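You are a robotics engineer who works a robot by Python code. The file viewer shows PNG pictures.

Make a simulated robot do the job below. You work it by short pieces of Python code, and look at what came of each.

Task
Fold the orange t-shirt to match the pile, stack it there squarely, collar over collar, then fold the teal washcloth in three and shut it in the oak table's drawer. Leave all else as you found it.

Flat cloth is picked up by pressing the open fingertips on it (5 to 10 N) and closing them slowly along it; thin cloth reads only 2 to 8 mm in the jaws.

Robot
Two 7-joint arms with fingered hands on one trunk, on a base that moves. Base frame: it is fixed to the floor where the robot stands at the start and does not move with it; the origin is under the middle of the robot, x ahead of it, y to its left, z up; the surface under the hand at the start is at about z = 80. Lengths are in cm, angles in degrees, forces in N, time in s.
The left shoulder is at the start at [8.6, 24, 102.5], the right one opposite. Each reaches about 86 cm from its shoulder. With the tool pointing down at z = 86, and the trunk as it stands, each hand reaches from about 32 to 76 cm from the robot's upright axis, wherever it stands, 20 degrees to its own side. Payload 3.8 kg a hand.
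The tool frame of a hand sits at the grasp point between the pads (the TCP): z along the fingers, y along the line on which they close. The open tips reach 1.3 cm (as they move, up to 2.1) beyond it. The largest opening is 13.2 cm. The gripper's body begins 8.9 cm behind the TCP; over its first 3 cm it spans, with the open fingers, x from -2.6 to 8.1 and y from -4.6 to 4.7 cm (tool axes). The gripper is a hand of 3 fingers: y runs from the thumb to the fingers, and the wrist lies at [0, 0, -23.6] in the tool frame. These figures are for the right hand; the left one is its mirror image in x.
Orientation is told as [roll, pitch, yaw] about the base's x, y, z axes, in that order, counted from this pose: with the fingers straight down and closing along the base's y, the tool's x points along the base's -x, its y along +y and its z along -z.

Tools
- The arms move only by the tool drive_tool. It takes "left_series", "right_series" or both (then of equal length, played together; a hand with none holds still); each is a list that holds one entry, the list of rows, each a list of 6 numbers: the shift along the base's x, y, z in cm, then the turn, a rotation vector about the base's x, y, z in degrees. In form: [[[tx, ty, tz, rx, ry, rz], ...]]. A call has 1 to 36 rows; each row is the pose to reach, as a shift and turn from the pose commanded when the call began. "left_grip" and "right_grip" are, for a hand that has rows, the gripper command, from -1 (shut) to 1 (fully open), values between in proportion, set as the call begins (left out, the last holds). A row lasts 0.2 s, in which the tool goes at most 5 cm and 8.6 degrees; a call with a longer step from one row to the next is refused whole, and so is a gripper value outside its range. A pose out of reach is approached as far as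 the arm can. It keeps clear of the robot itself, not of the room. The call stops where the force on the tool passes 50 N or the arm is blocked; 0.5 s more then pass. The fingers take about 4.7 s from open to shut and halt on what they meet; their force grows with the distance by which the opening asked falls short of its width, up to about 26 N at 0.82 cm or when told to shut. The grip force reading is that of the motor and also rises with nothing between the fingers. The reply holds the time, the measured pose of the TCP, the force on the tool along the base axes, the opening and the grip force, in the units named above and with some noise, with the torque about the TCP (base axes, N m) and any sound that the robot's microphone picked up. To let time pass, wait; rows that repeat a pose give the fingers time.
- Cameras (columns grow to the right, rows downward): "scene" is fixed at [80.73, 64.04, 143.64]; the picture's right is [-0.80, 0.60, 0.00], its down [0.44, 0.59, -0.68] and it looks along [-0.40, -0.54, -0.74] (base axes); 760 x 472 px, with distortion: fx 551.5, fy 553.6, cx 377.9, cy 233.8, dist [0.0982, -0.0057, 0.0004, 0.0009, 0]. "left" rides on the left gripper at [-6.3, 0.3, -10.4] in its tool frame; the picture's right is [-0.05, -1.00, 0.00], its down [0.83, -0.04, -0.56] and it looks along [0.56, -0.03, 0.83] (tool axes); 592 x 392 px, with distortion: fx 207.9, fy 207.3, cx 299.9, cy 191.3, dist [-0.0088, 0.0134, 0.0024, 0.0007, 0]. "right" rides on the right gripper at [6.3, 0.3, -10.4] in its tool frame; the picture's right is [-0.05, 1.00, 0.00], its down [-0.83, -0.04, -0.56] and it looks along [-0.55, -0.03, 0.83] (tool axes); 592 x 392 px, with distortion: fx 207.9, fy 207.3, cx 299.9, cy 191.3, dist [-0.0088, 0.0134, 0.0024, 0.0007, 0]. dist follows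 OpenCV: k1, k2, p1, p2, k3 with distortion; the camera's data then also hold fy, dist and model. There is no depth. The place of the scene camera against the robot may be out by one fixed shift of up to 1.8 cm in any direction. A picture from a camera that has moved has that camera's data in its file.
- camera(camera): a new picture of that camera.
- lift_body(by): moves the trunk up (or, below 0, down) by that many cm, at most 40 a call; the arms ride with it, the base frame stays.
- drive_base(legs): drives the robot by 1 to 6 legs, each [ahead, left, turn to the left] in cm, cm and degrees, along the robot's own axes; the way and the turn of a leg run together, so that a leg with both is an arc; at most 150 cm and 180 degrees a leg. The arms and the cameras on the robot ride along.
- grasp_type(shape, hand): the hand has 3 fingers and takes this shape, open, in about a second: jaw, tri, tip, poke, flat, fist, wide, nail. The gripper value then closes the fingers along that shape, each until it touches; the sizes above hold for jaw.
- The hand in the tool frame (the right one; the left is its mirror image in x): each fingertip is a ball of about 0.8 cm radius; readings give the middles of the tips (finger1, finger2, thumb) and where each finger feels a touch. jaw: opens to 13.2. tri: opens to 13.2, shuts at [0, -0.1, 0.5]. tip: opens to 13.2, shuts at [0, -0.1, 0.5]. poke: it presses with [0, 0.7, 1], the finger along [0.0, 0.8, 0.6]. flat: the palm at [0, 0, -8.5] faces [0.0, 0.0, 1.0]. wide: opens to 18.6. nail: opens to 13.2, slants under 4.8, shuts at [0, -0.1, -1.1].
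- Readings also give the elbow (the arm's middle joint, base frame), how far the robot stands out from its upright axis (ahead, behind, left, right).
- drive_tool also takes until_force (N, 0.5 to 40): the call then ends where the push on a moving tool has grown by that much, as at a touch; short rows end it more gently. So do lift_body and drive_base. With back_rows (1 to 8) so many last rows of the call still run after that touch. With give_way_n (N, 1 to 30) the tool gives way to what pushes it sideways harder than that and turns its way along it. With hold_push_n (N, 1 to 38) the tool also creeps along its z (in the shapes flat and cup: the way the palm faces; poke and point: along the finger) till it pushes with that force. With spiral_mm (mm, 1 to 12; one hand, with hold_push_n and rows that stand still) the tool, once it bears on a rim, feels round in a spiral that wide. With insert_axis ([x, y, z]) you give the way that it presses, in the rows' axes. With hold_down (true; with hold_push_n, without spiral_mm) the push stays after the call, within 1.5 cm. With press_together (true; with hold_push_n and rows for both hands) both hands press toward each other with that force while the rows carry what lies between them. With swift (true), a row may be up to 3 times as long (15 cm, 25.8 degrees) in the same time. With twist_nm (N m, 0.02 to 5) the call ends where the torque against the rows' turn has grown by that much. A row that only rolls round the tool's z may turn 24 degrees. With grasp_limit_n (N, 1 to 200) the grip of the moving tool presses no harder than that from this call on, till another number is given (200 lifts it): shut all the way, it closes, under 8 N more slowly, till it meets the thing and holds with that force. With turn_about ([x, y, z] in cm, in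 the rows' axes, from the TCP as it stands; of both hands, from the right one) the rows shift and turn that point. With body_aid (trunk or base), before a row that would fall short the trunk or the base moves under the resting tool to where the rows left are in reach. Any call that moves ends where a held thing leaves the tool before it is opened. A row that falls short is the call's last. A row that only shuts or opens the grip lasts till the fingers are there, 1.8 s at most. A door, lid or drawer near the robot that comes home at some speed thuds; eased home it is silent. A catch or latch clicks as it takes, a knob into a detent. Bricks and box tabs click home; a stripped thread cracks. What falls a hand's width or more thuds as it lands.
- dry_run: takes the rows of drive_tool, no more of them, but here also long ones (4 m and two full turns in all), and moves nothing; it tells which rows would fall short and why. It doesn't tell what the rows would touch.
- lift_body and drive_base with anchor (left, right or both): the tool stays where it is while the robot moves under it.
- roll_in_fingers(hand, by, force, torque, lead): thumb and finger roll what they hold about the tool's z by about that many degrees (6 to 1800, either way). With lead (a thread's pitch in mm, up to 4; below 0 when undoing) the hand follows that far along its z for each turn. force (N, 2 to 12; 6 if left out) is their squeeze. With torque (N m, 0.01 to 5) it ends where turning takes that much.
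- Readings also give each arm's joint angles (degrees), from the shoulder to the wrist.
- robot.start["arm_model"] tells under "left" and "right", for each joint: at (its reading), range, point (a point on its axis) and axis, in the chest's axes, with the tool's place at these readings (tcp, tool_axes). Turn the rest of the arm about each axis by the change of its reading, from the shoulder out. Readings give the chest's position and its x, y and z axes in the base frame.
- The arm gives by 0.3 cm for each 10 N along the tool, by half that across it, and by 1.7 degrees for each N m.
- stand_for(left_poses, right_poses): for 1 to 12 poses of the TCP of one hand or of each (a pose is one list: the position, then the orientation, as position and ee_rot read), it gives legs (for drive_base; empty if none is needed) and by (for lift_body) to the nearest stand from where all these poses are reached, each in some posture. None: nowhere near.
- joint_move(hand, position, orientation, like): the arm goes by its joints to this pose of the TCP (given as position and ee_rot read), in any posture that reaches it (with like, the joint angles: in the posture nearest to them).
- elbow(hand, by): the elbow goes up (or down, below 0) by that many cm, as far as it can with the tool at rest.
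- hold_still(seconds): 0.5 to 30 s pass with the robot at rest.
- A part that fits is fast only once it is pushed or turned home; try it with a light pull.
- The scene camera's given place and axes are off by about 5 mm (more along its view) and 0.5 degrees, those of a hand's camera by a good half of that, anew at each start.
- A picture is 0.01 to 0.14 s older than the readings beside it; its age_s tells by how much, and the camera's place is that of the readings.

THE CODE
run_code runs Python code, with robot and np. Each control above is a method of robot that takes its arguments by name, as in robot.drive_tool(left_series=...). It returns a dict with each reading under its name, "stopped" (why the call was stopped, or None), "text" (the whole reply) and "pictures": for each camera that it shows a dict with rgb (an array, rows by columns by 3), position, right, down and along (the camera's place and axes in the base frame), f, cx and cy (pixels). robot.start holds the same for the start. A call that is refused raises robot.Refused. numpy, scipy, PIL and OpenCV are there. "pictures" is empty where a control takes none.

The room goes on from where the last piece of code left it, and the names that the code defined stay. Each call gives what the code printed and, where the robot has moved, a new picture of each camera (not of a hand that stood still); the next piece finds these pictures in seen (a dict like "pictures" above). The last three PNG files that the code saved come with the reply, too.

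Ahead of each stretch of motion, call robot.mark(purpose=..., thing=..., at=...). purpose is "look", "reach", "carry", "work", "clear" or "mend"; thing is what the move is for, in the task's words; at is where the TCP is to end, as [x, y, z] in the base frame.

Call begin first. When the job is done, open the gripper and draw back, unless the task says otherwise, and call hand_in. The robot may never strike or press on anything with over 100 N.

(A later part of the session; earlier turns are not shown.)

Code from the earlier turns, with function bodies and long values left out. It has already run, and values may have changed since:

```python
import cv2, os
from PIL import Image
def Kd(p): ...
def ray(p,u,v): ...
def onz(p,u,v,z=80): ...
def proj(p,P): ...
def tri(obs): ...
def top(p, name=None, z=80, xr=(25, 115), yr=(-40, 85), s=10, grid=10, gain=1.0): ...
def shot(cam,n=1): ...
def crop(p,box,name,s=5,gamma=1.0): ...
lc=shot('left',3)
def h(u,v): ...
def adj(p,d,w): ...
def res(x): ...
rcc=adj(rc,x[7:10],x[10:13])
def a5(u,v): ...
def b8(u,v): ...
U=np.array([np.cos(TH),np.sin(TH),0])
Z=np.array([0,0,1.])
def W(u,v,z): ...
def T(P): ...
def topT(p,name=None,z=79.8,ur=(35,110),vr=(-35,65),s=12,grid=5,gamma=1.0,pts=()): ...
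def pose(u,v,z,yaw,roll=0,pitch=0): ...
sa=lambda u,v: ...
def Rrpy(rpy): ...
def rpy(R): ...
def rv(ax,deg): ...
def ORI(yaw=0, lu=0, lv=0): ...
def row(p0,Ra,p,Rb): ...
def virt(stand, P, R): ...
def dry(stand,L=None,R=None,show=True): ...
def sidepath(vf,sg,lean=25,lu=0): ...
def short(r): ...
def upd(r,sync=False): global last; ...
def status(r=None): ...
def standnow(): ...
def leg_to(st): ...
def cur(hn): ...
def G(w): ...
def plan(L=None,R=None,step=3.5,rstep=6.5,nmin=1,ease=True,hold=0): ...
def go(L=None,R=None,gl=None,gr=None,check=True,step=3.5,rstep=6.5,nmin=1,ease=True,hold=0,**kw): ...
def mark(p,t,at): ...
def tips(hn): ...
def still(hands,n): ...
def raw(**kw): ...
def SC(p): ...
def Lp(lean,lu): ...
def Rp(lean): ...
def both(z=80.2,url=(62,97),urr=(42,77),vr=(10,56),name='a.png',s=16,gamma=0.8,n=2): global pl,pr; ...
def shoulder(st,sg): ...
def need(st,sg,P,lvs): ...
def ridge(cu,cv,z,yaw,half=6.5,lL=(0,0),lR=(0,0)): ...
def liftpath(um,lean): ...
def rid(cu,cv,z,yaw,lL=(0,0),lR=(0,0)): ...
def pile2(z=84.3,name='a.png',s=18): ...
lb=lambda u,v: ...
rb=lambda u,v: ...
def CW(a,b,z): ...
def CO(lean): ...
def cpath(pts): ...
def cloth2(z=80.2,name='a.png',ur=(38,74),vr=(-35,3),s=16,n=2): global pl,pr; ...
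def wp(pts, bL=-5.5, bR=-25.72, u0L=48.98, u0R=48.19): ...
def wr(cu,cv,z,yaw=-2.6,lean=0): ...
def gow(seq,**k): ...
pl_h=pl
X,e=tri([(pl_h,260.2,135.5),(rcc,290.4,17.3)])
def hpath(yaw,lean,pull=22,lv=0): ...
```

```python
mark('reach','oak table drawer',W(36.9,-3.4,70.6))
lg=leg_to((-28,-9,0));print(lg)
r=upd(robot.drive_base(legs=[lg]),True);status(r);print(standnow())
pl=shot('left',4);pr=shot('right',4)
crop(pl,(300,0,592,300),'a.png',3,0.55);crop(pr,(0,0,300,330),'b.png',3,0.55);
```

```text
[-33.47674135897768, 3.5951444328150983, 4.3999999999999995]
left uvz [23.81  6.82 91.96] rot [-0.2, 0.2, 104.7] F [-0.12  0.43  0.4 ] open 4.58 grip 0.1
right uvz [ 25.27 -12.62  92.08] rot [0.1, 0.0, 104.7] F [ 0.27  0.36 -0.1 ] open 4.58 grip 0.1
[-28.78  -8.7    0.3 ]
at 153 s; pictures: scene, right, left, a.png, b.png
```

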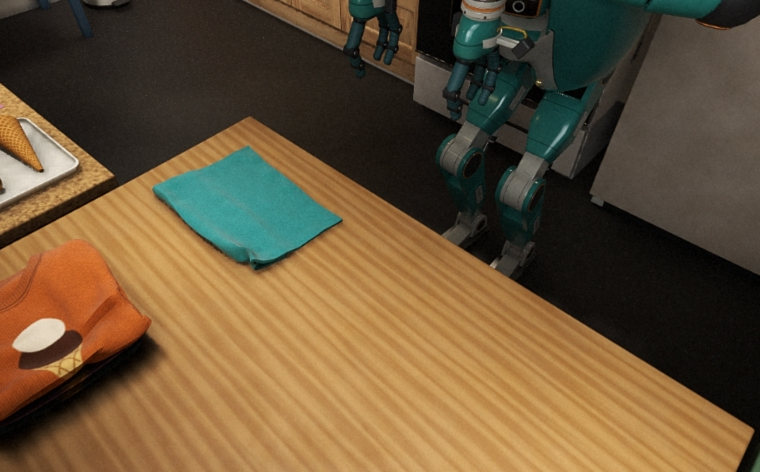

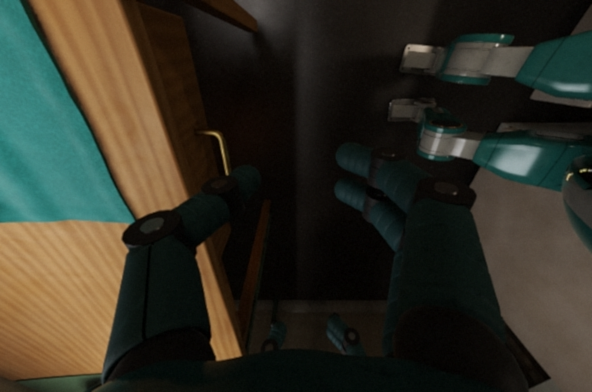

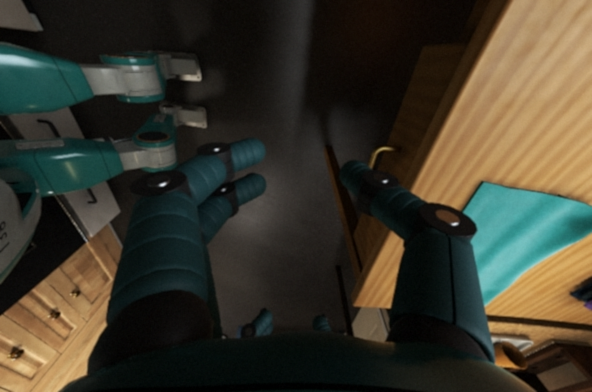

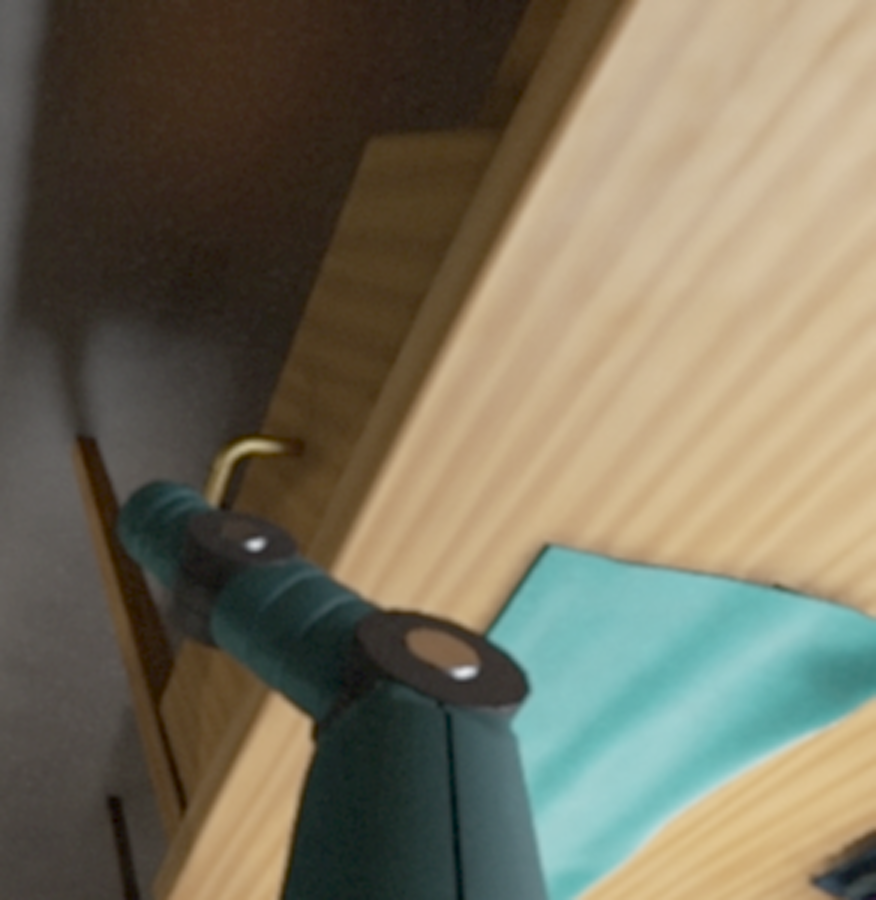

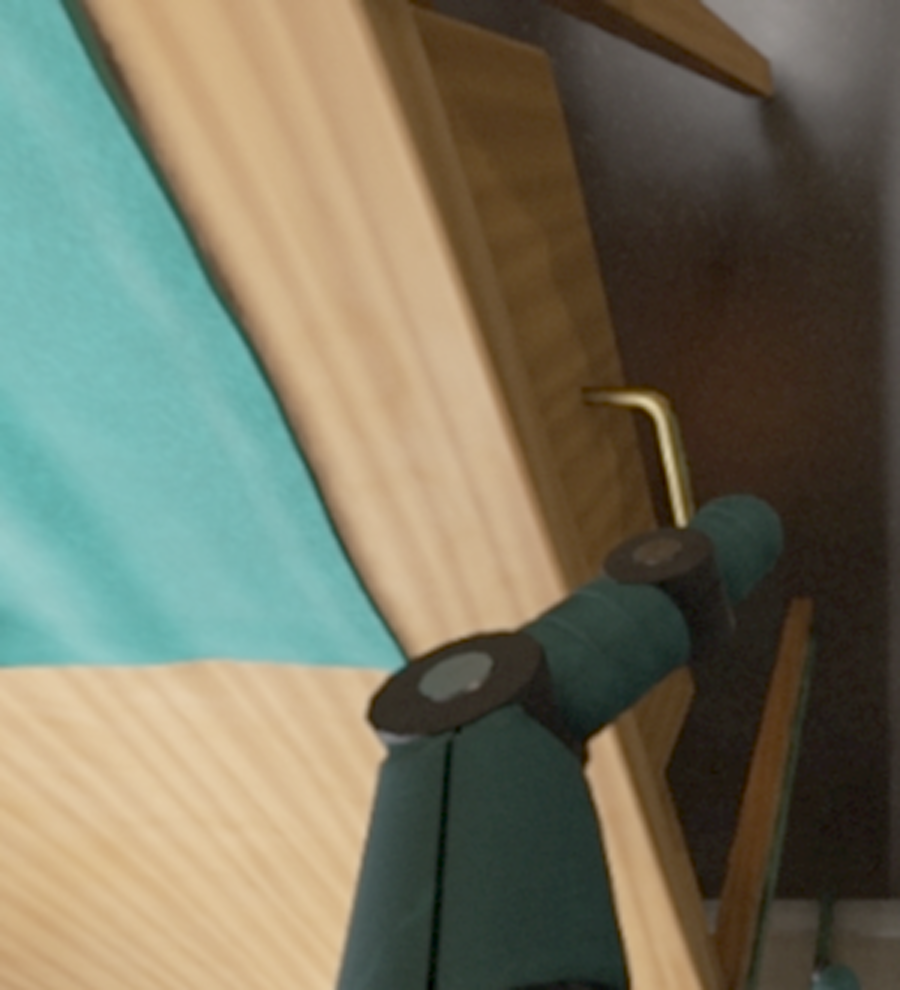

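```python
la=lambda u,v:(300+u/3-.33,v/3-.33); ra=lambda u,v:(u/3-.33,v/3-.33)
for n,o in[('bottom +v',[(pl,*la(368,138)),(pr,*ra(694,685))]),('bottom -v',[(pl,*la(162,700)),(pr,*ra(548,50))]),('handle -v corner',[(pr,*ra(657,405)),(pl_h,260.2,135.5),(rcc,290.4,17.3)]),('handle +v corner',[(pl,*la(228,455)),(pl_h,253.8,72)])]:
    X,e=tri(o);print(n,T(X),e)
def onu(p,u,v,uu):
    o=T(p['position']);d=T(ray(p,u,v));return o+d*(uu-o[0])/d[0]
for uu in(40.2,41,42):
    print(uu,'handle foot',onu(pl,*la(300,446),uu),onu(pr,*ra(585,396),uu),'top under edge',onu(pl,*la(500,130),uu),onu(pr,*ra(415,20),uu),'top edge',onu(pl,*la(560,130),uu),onu(pr,*ra(375,20),uu))
pl_d,pr_d=pl,pr
```

```text
bottom +v [40.85 16.17 65.87] [0.35, 0.35]
bottom -v [ 41.52 -23.01  64.74] [0.26, 0.26]
handle -v corner [36.96 -8.62 72.23] [0.27, 0.28, 0.2]
handle +v corner [36.7   1.82 71.48] [0.19, 0.19]
40.2 handle foot [40.2   2.62 71.52] [40.2  -9.41 73.14] top under edge [40.2  16.07 75.62] [ 40.2  -22.23  77.16] top edge [40.2  15.96 78.44] [ 40.2  -21.93  79.05]
41 handle foot [41.    2.13 70.09] [41.   -8.9  71.54] top under edge [41.   16.21 74.38] [ 41.   -22.4   75.79] top edge [41.   16.08 77.33] [ 41.   -22.09  77.78]
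42 handle foot [42.    1.51 68.29] [42.   -8.25 69.56] top under edge [42.   16.37 72.83] [ 42.   -22.62  74.07] top edge [42.   16.25 75.94] [ 42.   -22.3   76.19]
at 153 s; pictures: none, as the robot has not moved
```

```python
LN=58;QH=ORI(90,-LN,0);az=QH[:,2]
bar=W(36.6,-3.4,71.5)
r=go([(W(27,1,83),ORI(92,-30,0)),(bar-3.2*az,QH)],[(W(27,-18,92),ORI(92,0,0)),(W(28,-22,92),ORI(90,0,0))],gl=2.7,step=3,rstep=7)
pl=shot('left',4);pr=shot('right',3)
im=pl['rgb'].copy()
def dots(p,Ps,name,box,s=4,gamma=0.55):
    im=crop(p,box,name,s,gamma)
    for P in Ps:
        u,v=proj(p,P);cv2.circle(im,(int((u-box[0]+.5)*s),int((v-box[1]+.5)*s)),4,(255,0,255),-1)
    Image.fromarray(im).save(name)
Ps=[W(36.6,v,71.5) for v in(-8,-6,-3.4,-1,1)]
dots(pl,Ps,'a.png',(200,70,440,290));dots(pr,Ps,'b.png',(150,100,390,320))
```

```text
left uvz [33.83 -3.41 73.13] rot [-58.1, -0.1, 100.8] F [0. 0. 0.] open 2.69 grip 0.1
right uvz [ 28.01 -22.05  91.96] rot [0.3, 0.0, 100.5] F [ 0.09  0.49 -0.2 ] open 4.58 grip 0.0
  > left joints allow a turn about the tool's z of: [330.0, -50.0]
  > right joints allow a turn about the tool's z of: [300.0, -50.0]
at 155 s; pictures: scene, right, left, a.png, b.png
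```

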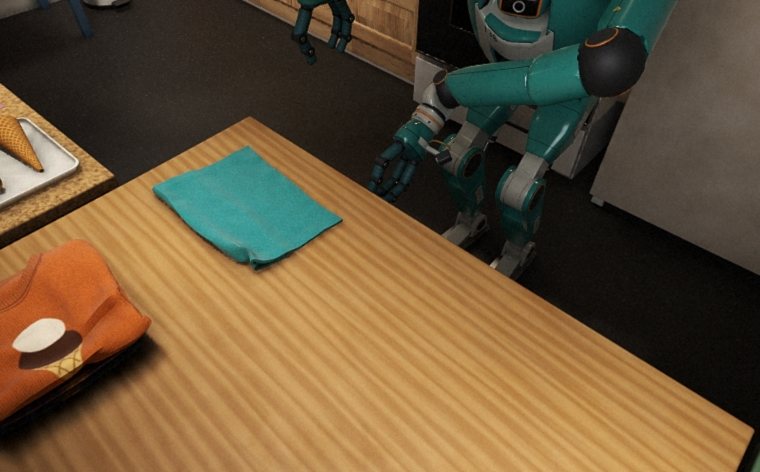

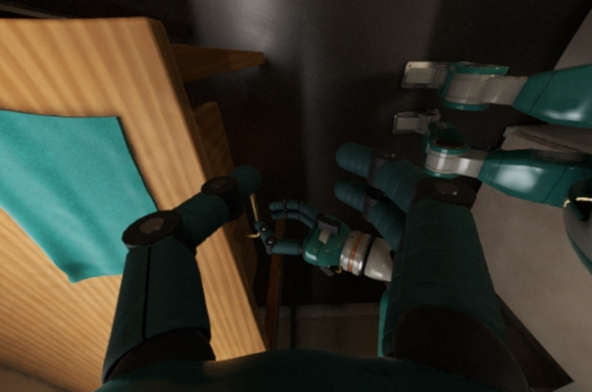

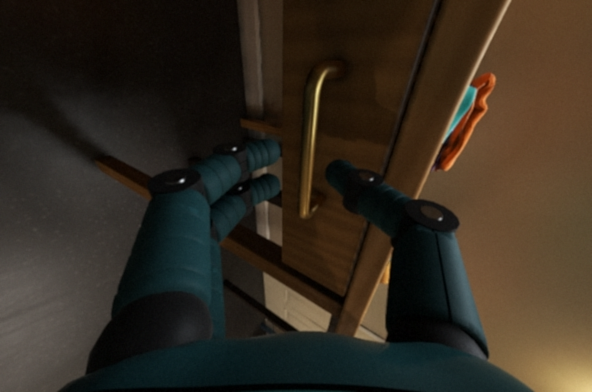

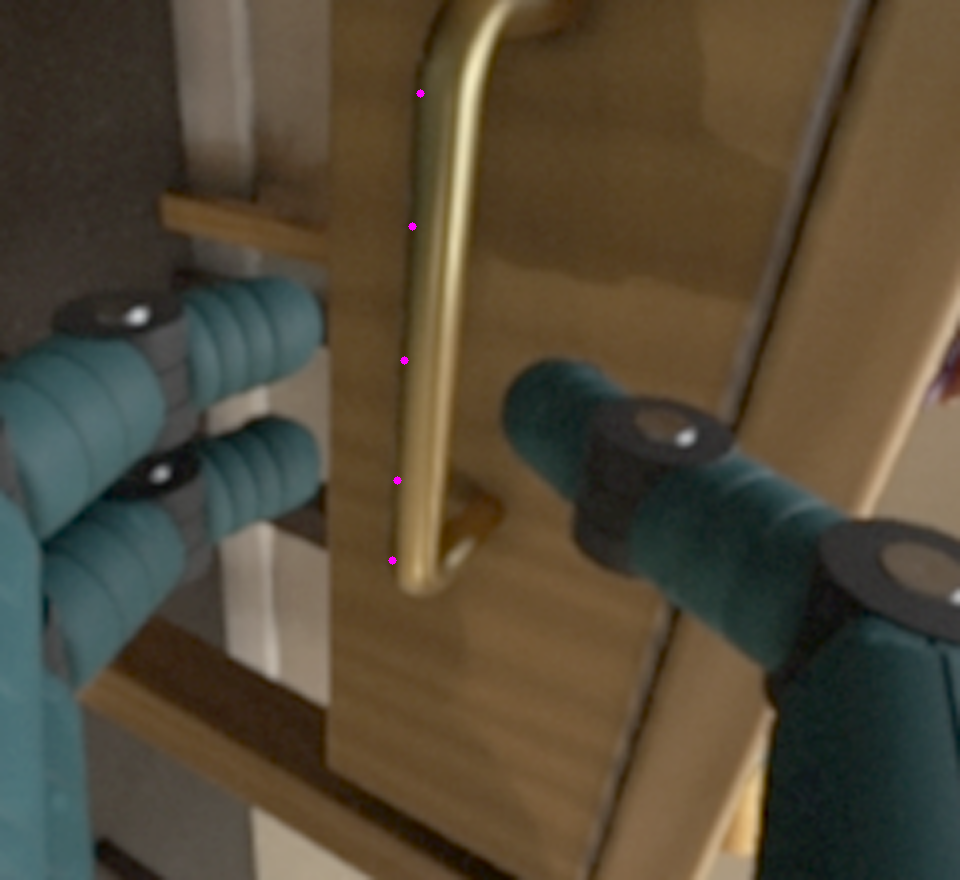

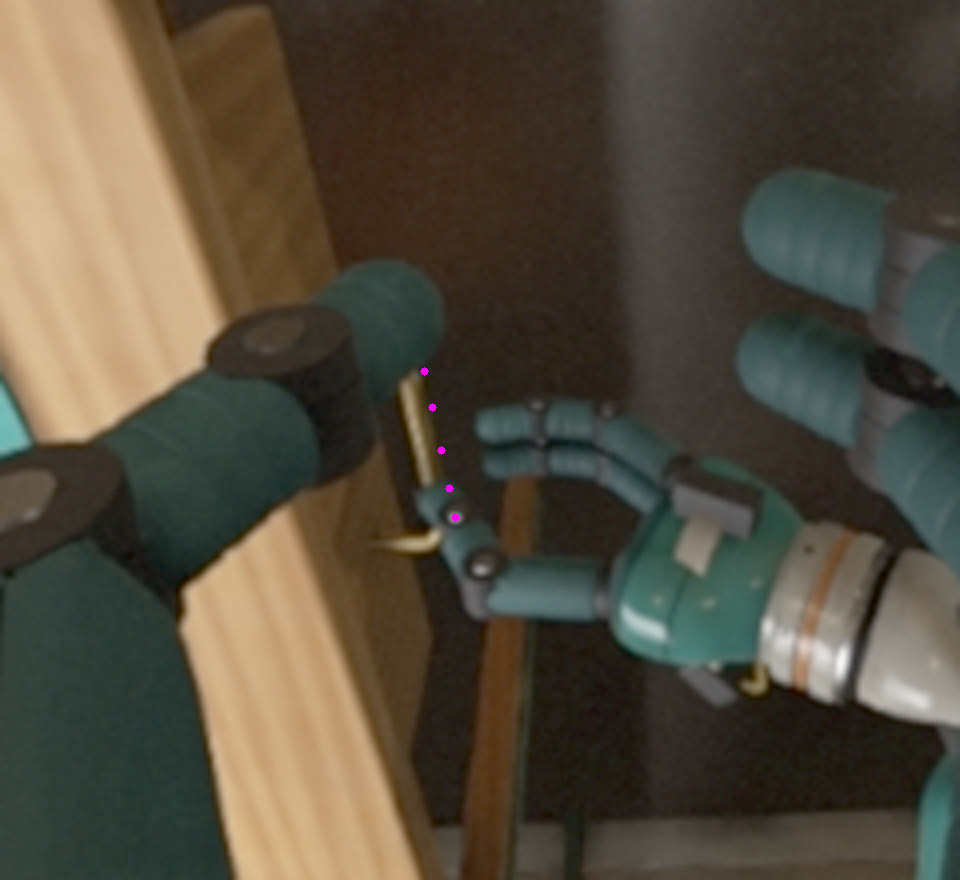

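```python
bar=W(36.85,-3.4,71.85)
r=go([(bar-1.5*az,QH),(bar+0.8*az,QH)],None,step=1.0,until_force=8)
r=raw(**still(['left'],6),left_grip=-1)
print([l for l in r['text'].split('\n') if 'left_' in l])
pl=shot('left',2);crop(pl,(200,50,440,270),'a.png',3,0.55);
```

```text
left uvz [37.56 -3.43 71.5 ] rot [-57.7, 0.1, 100.5] F [0.  0.  0.2] open 2.69 grip 0.1
right uvz [ 28.   -22.06  92.01] rot [0.3, 0.0, 100.5] F [ 0.04  0.2  -0.3 ] open 4.58 grip 0.1
  > left joints allow a turn about the tool's z of: [320.0, -60.0]
left uvz [37.66 -3.42 71.52] rot [-57.7, 0.1, 100.5] F [2.55 0.03 0.9 ] open 0.0 grip 26.7
right uvz [ 28.02 -22.06  91.96] rot [0.3, 0.0, 100.5] F [ 0.11  0.59 -0.3 ] open 4.58 grip 0.0
['left_position: [37.64, 3.63, 71.52]', 'left_ee_rot: [-57.7, 0.1, 100.5]', 'left_contact_force: [2.5, 0.5, 0.9]', 'left_mean force: [0.78, 0.12, 0.29]', 'left_torque: [0.0, 0.06, 0.0]', 'left_opening: 0.0', 'left_finger_force: 26.7', 'left_shape: jaw', 'left_fingertips: [[-1.12, 0.06, 0.27], [1.17, 0.04, 0.4], [0.01, -0.26, 0.19]]', 'left_joint angles: [109.5, 40.9, -103.5, 98.7, -163.6, 70.9, 114.7]', 'left_elbow: [8.71, 23.79, 99.71]']
at 160 s; pictures: scene, left, a.png
```

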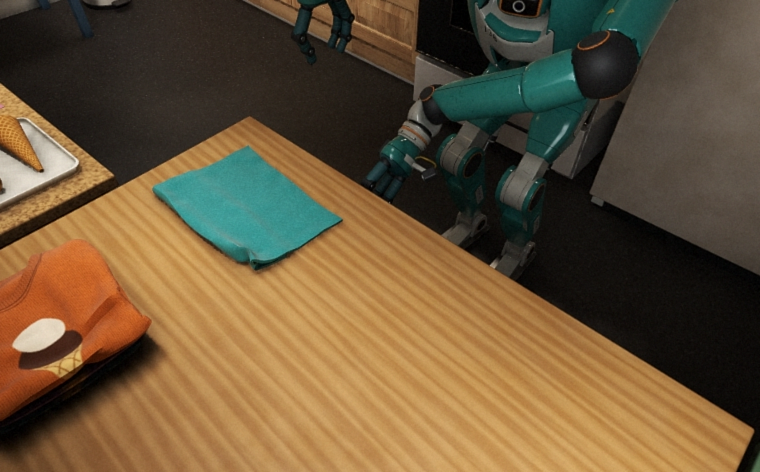

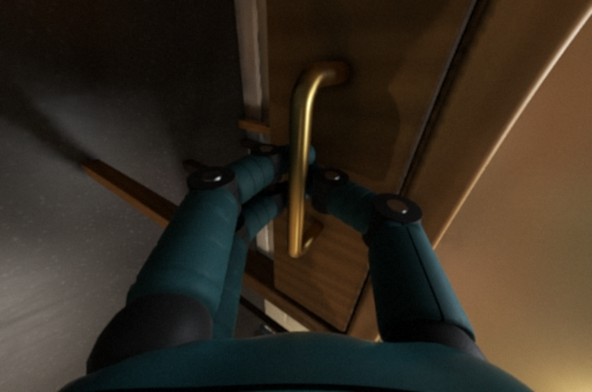

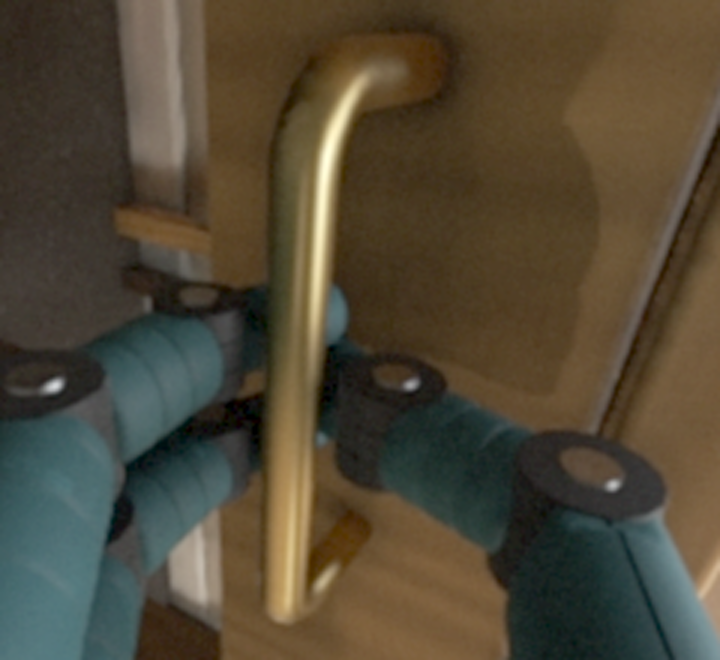

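```python
p0,Q0=cur('left')
mark('work','oak table drawer',p0-22*U)
r=go([(p0-9*U,Q0)],None,step=1.0,give_way_n=8)
print([l for l in r['text'].split('\n') if 'left_f' in l or 'torque' in l])
pr=shot('right',1)
```

```text
left uvz [28.64 -3.39 71.53] rot [-57.7, 0.2, 100.5] F [ 2.3  -0.74  0.2 ] open 0.0 grip 25.7
right uvz [ 28.01 -22.06  91.97] rot [0.3, 0.0, 100.6] F [ 0.19  0.47 -0.2 ] open 4.58 grip 0.0
  > left joints allow a turn about the tool's z of: [330.0, -40.0]
['left_torque: [0.0, 0.04, -0.01]', 'left_finger_force: 25.7', 'left_fingertips: [[-1.12, 0.06, 0.27], [1.2, -0.03, 0.39], [0.03, -0.29, 0.13]]', 'right_torque: [-0.09, 0.03, -0.01]']
at 162 s; pictures: scene, left
```

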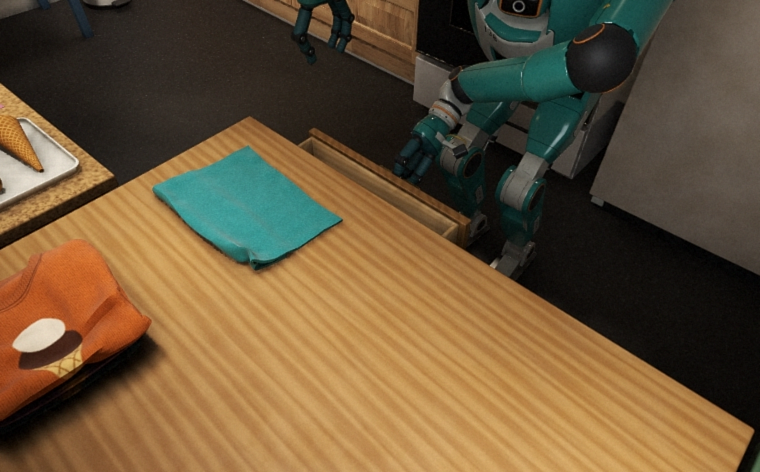

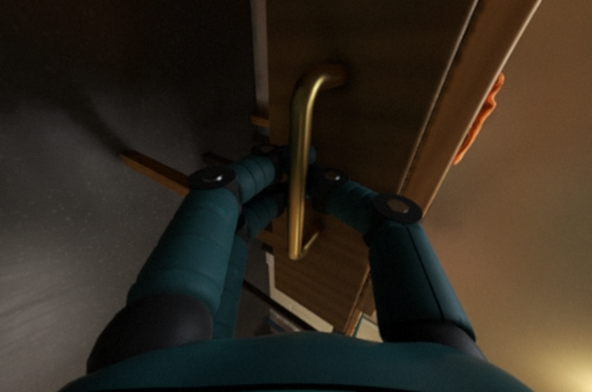

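```python
r=go([(p0-23.5*U,Q0)],None,step=1.0,until_force=14)
pr=shot('right',4);ps=shot('scene',3)
crop(pr,(100,40,480,340),'a.png',3,0.55);crop(ps,(270,70,550,270),'b.png',4,0.6);
```

```text
left uvz [14.16 -3.42 71.48] rot [-57.9, 0.0, 100.6] F [2.17 0.2  0.2 ] open 0.0 grip 2.9
right uvz [ 28.02 -22.06  91.97] rot [0.3, 0.0, 100.5] F [-0.12  0.43 -0.3 ] open 4.58 grip 0.1
  > left joints allow a turn about the tool's z of: [360.0, -30.0]
at 168 s; pictures: scene, left, a.png, b.png
```

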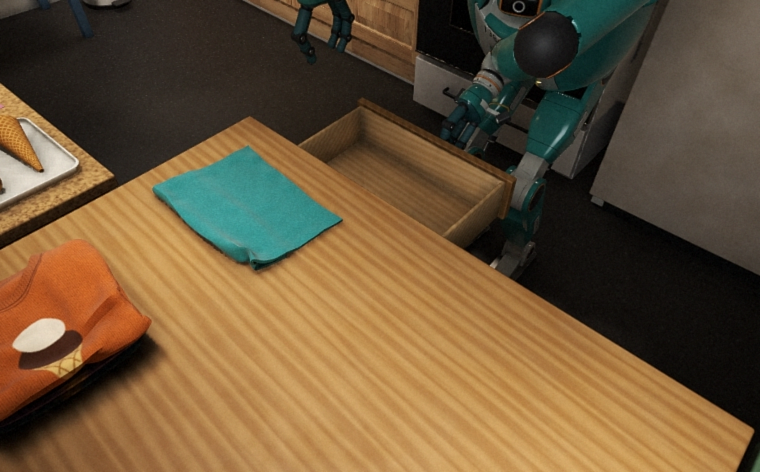

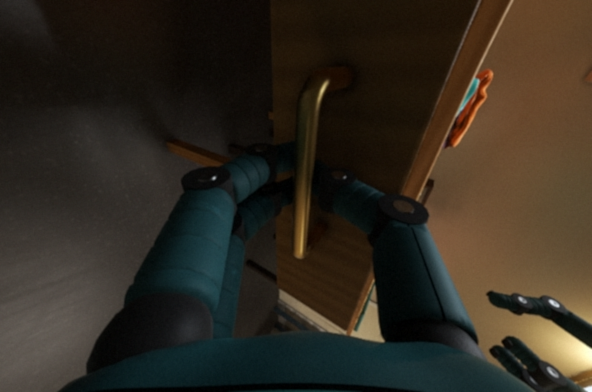

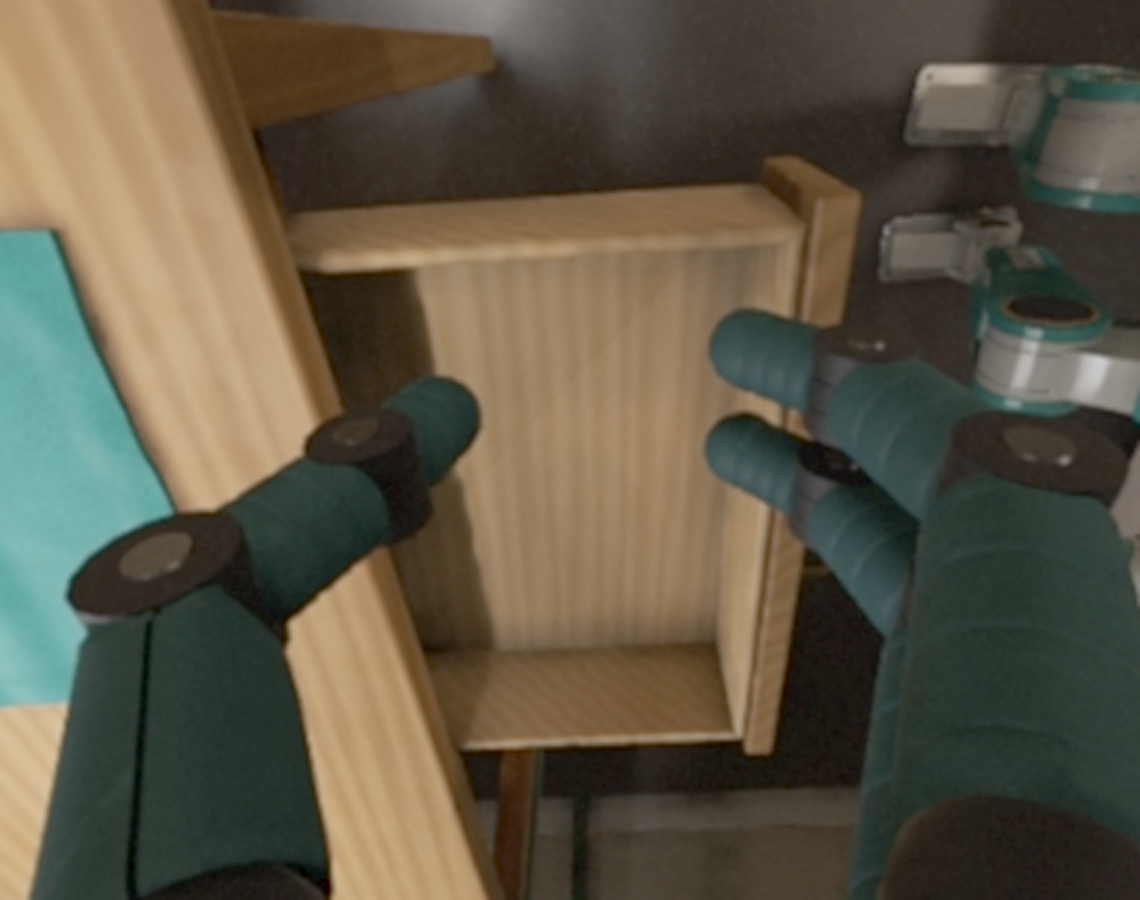

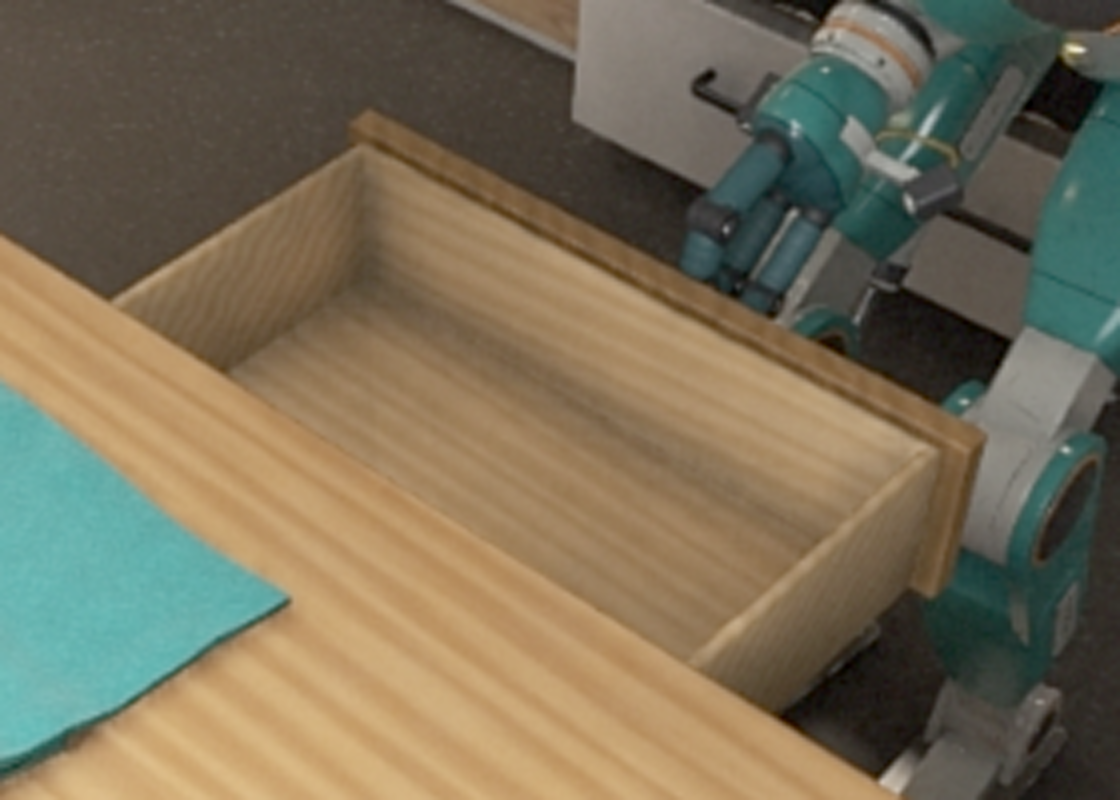

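```python
sb=lambda u,v:(270+u/4-.4,70+v/4-.4); rb=lambda u,v:(100+u/3-.33,40+v/3-.33)
for n,o in[('inner top -v',[(SC(ps),*sb(362,149)),(pr,*rb(793,242))]),('inner top +v',[(SC(ps),*sb(920,451)),(pr,*rb(735,734))]),('front top -v outer',[(SC(ps),*sb(370,109)),(pr,*rb(860,192))]),('front top +v outer',[(SC(ps),*sb(985,437)),(pr,*rb(773,752))])]:
    X,e=tri(o);print(n,T(X),e)
for z in(65,66,67,68):print(z,T(onz(SC(ps),*sb(368,283),z)),T(onz(pr,*rb(717,643),z)),T(onz(pr,*rb(500,650),z)))
for st in[(-9,-8,0),(-10.5,-8,0)]:
    HW=9.0
    seq=[wr(56.2,-11.5,85,-2),wr(56.2,-11.5,81.3,-2),wr(56,-11.5,91,-2),wr(35,-3.4,90,0),wr(35,-3.4,76,0,-15),wr(30,-3.4,70.5,0,-5),wr(27,-3.4,68.5,0,0),wr(27,-3.4,85,0)]
    print('toward',st,short(dry(st,[a for a,b in seq],[b for a,b in seq],False)))
    seq=[wr(56.2,-11.5,85,-2),wr(56.2,-11.5,81.3,-2),wr(56,-11.5,91,-2),wr(27,-3.4,89,0,10),wr(23.5,-3.4,77,0,15),wr(29,-3.4,70.5,0,10),wr(32.5,-3.4,68.5,0,0),wr(32,-3.4,85,0)]
    print('away',st,short(dry(st,[a for a,b in seq],[b for a,b in seq],False)))
```

```text
inner top -v [ 20.   -20.98  76.11] [0.03, 0.03]
inner top +v [20.15 13.82 76.27] [0.07, 0.07]
front top -v outer [ 17.59 -22.82  76.43] [0.15, 0.15]
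front top +v outer [17.47 15.57 76.55] [0.1, 0.1]
65 [ 17.62 -23.05  65.  ] [19.51 17.59 65.  ] [39.19 17.38 65.  ]
66 [ 18.55 -22.15  66.  ] [19.73 16.36 66.  ] [38.88 16.15 66.  ]
67 [ 19.47 -21.25  67.  ] [19.95 15.13 67.  ] [38.57 14.93 67.  ]
68 [ 20.39 -20.36  68.  ] [20.17 13.91 68.  ] [38.27 13.71 68.  ]
toward (-9, -8, 0) OK
away (-9, -8, 0) OK
toward (-10.5, -8, 0) OK
away (-10.5, -8, 0) OK
at 168 s; pictures: scene
```

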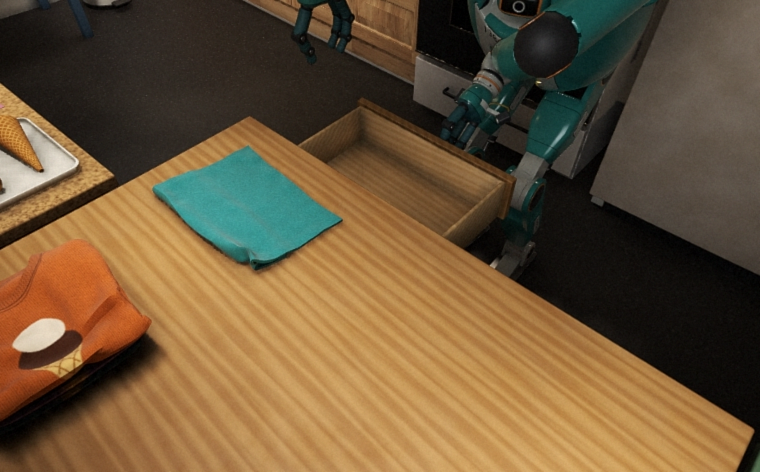

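```python
p1_,Q1=cur('left')
mark('clear','oak table drawer',W(22,-2,92))
path=[(p1_-3.0*az,Q1),(W(11.2,-3,78),ORI(90,-45)),(W(14,-2.5,85),ORI(90,-22)),(W(24,-2,92),ORI(90,0))]
print(short(robot.dry_run(**plan(path,None,step=2.5,rstep=7))))
r=raw(**still(['left'],4),left_grip=G(3.0))
r=go(path[:1],None,step=1.2)
```

```text
left: row 4, 5 (row 4: joint 4, 7 at its end (1 is at the shoulder); short by 0.5 cm and 1.0 degrees
left uvz [14.15 -3.44 71.51] rot [-57.9, 0.0, 100.6] F [ 0.29 -0.06  0.2 ] open 2.9 grip 0.1
right uvz [ 28.   -22.06  91.97] rot [0.3, 0.0, 100.5] F [ 0.04  0.2  -0.2 ] open 4.58 grip 0.1
left uvz [11.58 -3.39 73.07] rot [-57.9, 0.0, 100.6] F [ 0.47 -0.19 -0.1 ] open 2.9 grip 0.0
right uvz [ 28.   -22.05  91.96] rot [0.3, 0.0, 100.6] F [ 0.11  0.59 -0.3 ] open 4.58 grip 0.0
  > left joints allow a turn about the tool's z of: [170.0, -10.0]
at 171 s; pictures: scene, left
```

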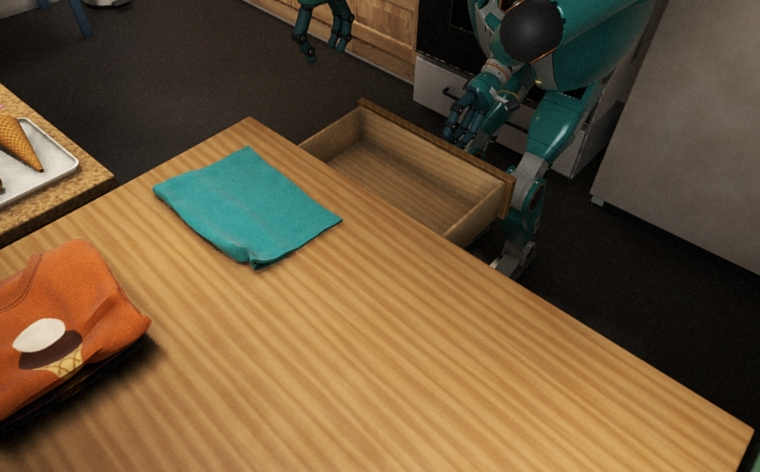

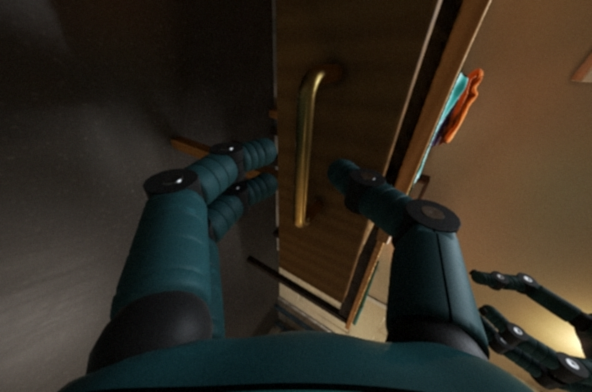

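```python
mark('reach','teal washcloth',W(56.4,-1.8,81.5))
L=[(W(12,-3.2,77,),ORI(90,-43)),(W(16,-2.8,84),ORI(90,-22)),(W(34,-2.3,89),ORI(88,0))]
R=[(W(28.5,-22,91.8),ORI(90)),(W(30,-22,91),ORI(89)),(W(33.2,-21.8,89),ORI(88))]
r=go(L,R,gl=4.6,gr=4.6,step=3,rstep=7)
if r:
    lg=leg_to((-9,-8.3,0));print(lg)
    r=upd(robot.drive_base(legs=[lg]),True);status(r);print(standnow())
    cloth2(z=80.0,n=3,ur=(38,74),vr=(-30,8))
```

```text
left uvz [33.96 -2.32 88.9 ] rot [0.1, 0.1, 98.8] F [-0.22  0.45  0.  ] open 4.45 grip 0.1
right uvz [ 33.19 -21.8   89.06] rot [-0.2, 0.1, 99.0] F [ 0.09  0.49 -0.3 ] open 4.64 grip 0.0
  > left joints allow a turn about the tool's z of: [220.0, -130.0]
  > right joints allow a turn about the tool's z of: [320.0, -40.0]
[19.81564982737041, 0.3393175322081961, -0.3000000000000007]
left uvz [53.76 -2.12 88.9 ] rot [-0.1, 0.1, 98.8] F [0.29 0.45 0.1 ] open 4.45 grip 0.0
right uvz [ 52.96 -21.59  89.01] rot [-0.2, 0.1, 98.9] F [ 0.66  0.28 -0.3 ] open 4.64 grip 0.0
[-8.39 -8.27  0.2 ]
at 176 s; pictures: scene, right, left, a.png
```

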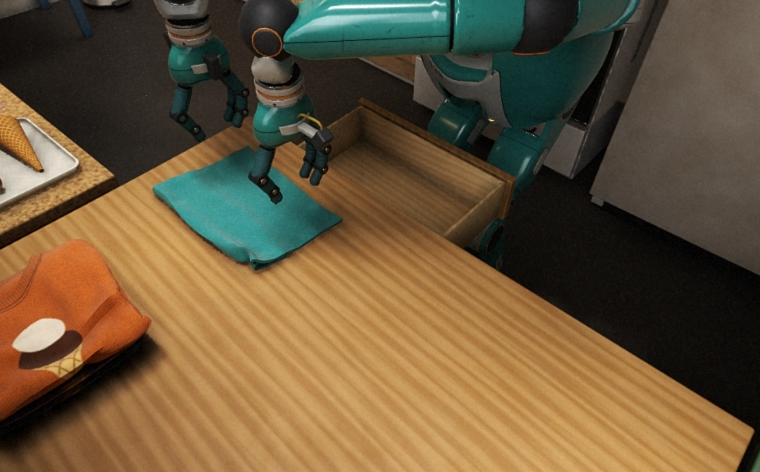

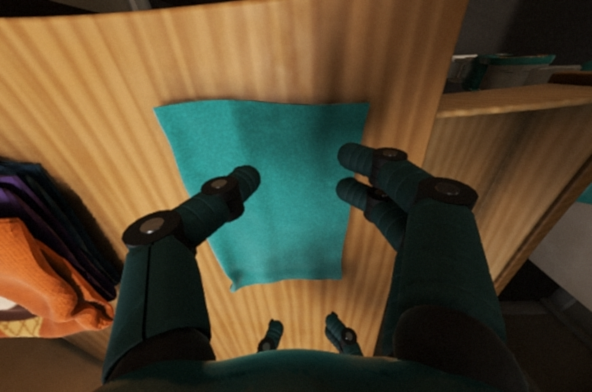

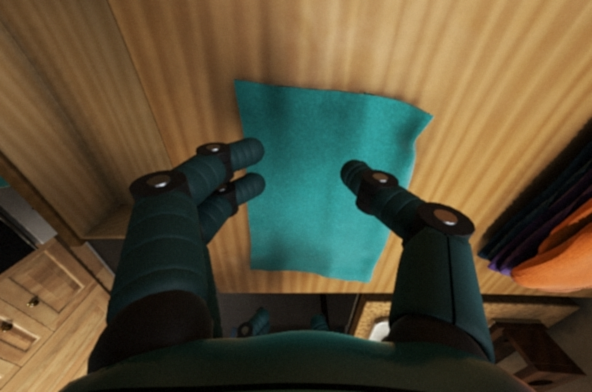

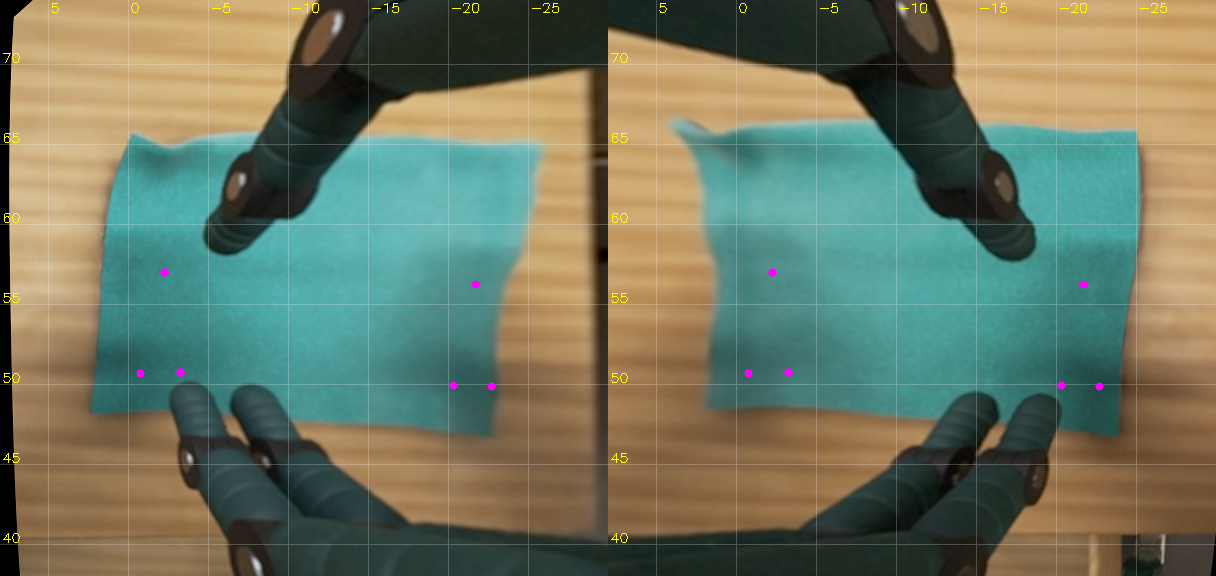

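```python
Q=ORI(88,0,0)
r=go([(W(56.8,-1.6,84.5),Q),(W(56.8,-1.6,82.2),Q)],[(W(56.1,-21.4,84.5),Q),(W(56.1,-21.4,82.2),Q)],gl=5.7,gr=5.7,step=1.8)
r=raw(**still(['left','right'],6),hold_push_n=7.5)
mark('work','teal washcloth',W(56.8,-1.6,81.4))
r=raw(**still(['left','right'],12),hold_push_n=7.5,left_grip=-1,right_grip=-1)
pl=shot('left',3);pr=shot('right',3);ps=shot('scene',3)
crop(pl,(170,70,430,350),'a.png',3,0.5);crop(pr,(170,70,430,350),'b.png',3,0.5);crop(ps,(140,120,360,290),'c.png',4,0.6);
```

```text
left uvz [56.68 -1.64 82.32] rot [-0.1, 0.1, 98.7] F [0.15 0.28 0.1 ] open 5.61 grip 0.1
right uvz [ 56.11 -21.4   82.2 ] rot [-0.2, 0.1, 99.0] F [ 0.39  0.44 -0.3 ] open 5.69 grip 0.1
  > left joints allow a turn about the tool's z of: [210.0, -130.0]
  > right joints allow a turn about the tool's z of: [310.0, -30.0]
left uvz [56.7  -1.64 81.3 ] rot [-0.5, 0.0, 98.8] F [0.06 1.41 6.4 ] open 5.67 grip 0.1
right uvz [ 56.14 -21.4   81.35] rot [-0.7, 0.1, 98.9] F [-0.35 -0.75  7.8 ] open 5.67 grip 0.0
left uvz [56.72 -1.71 81.3 ] rot [-0.6, 0.2, 98.7] F [ 2.03 -0.59  6.6 ] open 0.92 grip 26.2
right uvz [ 56.17 -21.33  81.25] rot [-0.7, -0.2, 98.8] F [1.3  0.97 7.8 ] open 1.09 grip 25.6
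at 186 s; pictures: scene, right, left, a.png, b.png, c.png
```

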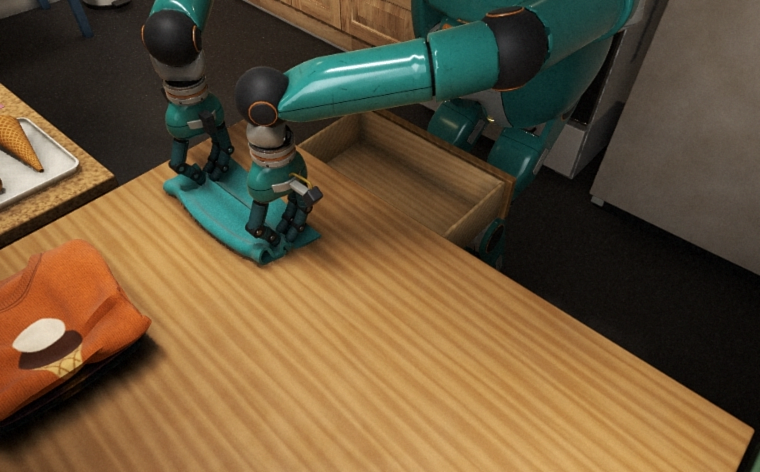

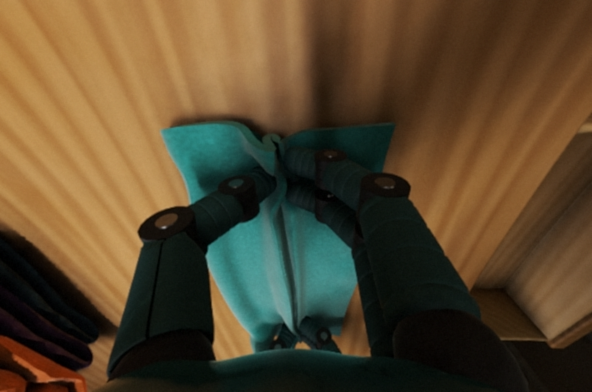

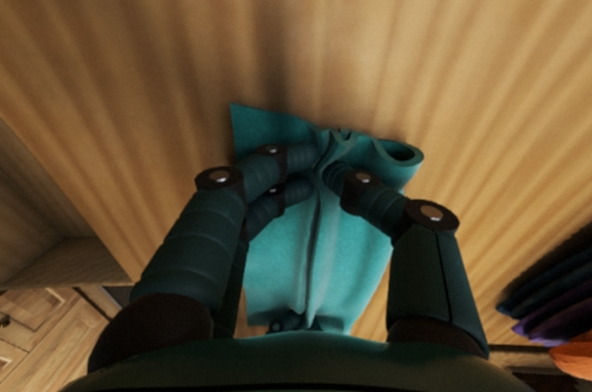

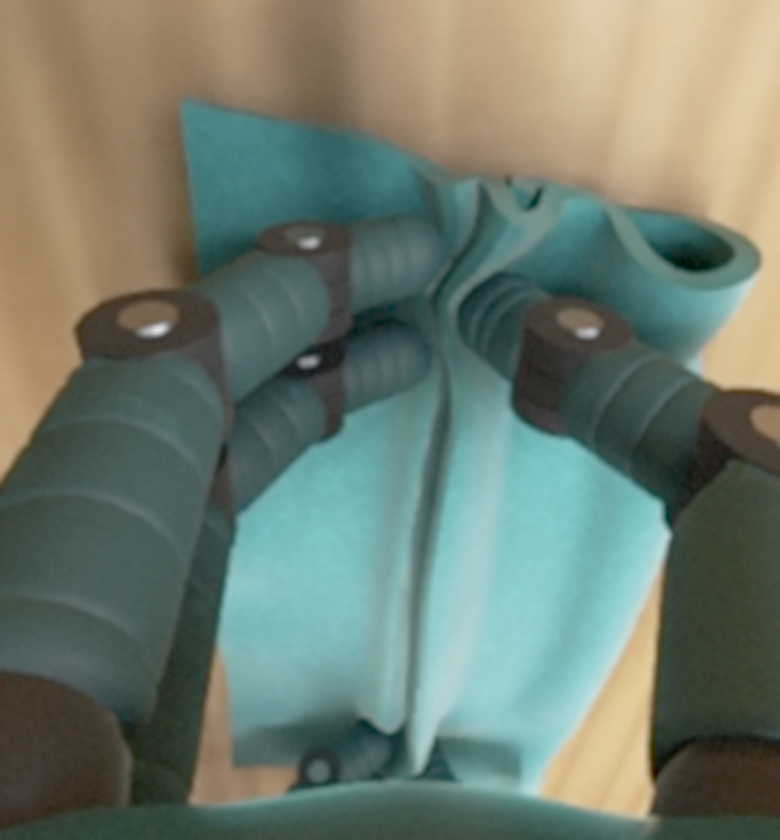

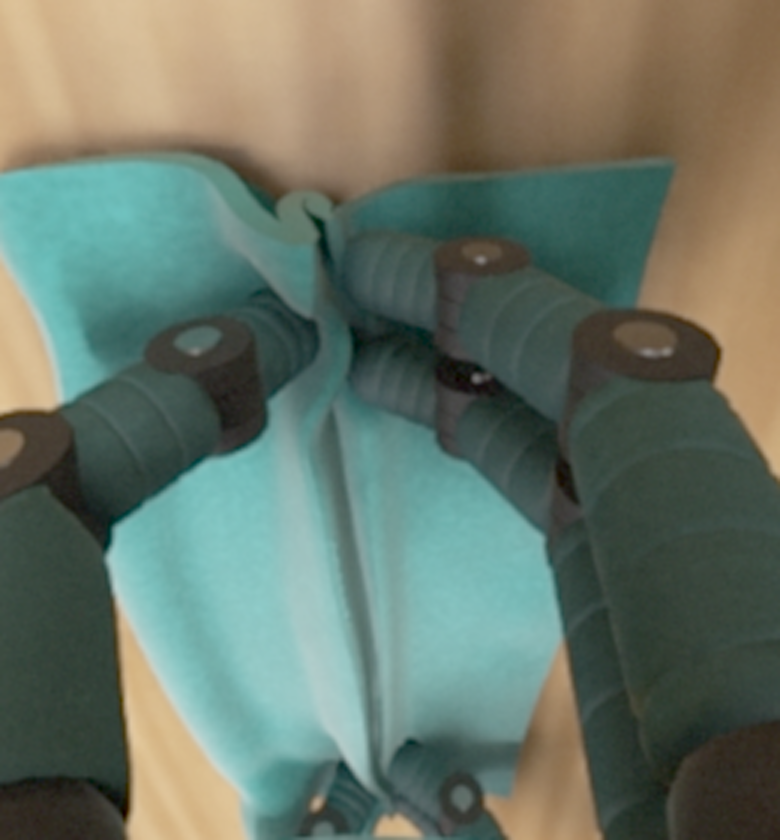

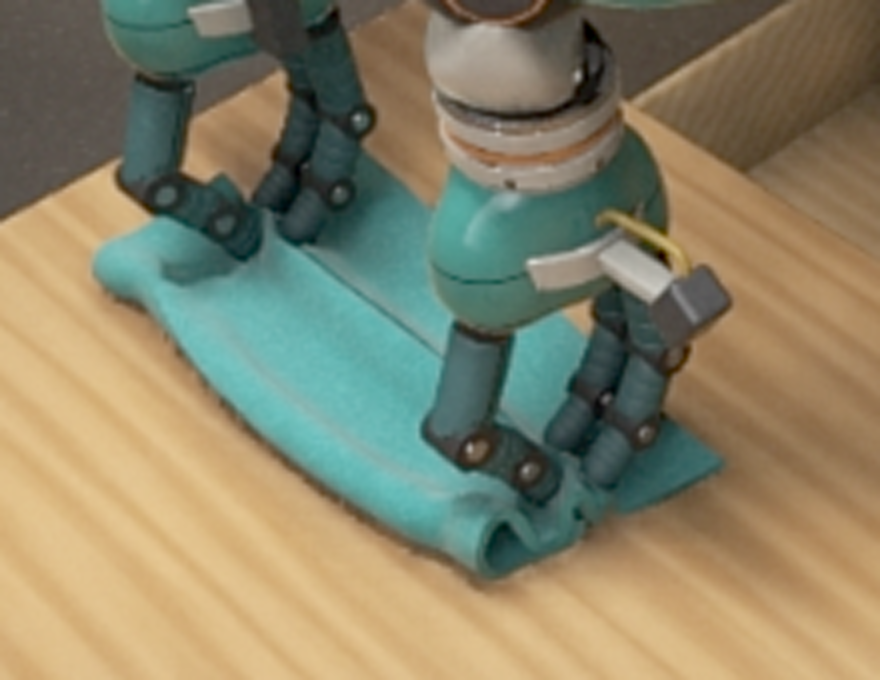

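```python
HW=9.75
def wr(cu,cv,z,yaw=0,lean=0):
    b=np.array([-np.sin(np.radians(yaw)),np.cos(np.radians(yaw))])*HW
    Q=rv(Z,yaw)@ORI(90,lean,0)
    return (W(cu+b[0],cv+b[1],z),Q),(W(cu-b[0],cv-b[1],z),Q)
mark('carry','teal washcloth',W(32,6.2,70.7))
r=gow([wr(56.2,-11.5,84,-1.7),wr(54.5,-11.2,88,-1.7),wr(49,-9.8,91,-1.3,2),wr(38,-6,90.5,-0.5,6),wr(28,-3.9,86,0,10),wr(25,-3.5,81,0,12)],step=2.2)
pl=shot('left',3);pr=shot('right',3);ps=shot('scene',3)
crop(pl,(150,30,450,350),'a.png',3,0.5);crop(pr,(150,30,450,350),'b.png',3,0.5);crop(ps,(290,50,530,260),'c.png',4,0.6);
```

```text
left uvz [24.92  6.32 80.52] rot [12.5, -0.2, 100.6] F [ 0.12 -2.06  0.1 ] open 0.84 grip 26.0
right uvz [ 24.88 -13.27  80.41] rot [12.5, 0.0, 100.6] F [ 0.29  2.59 -0.4 ] open 0.94 grip 25.8
  > left joints allow a turn about the tool's z of: [260.0, -90.0]
  > right joints allow a turn about the tool's z of: [300.0, -90.0]
at 193 s; pictures: scene, right, left, a.png, b.png, c.png
```

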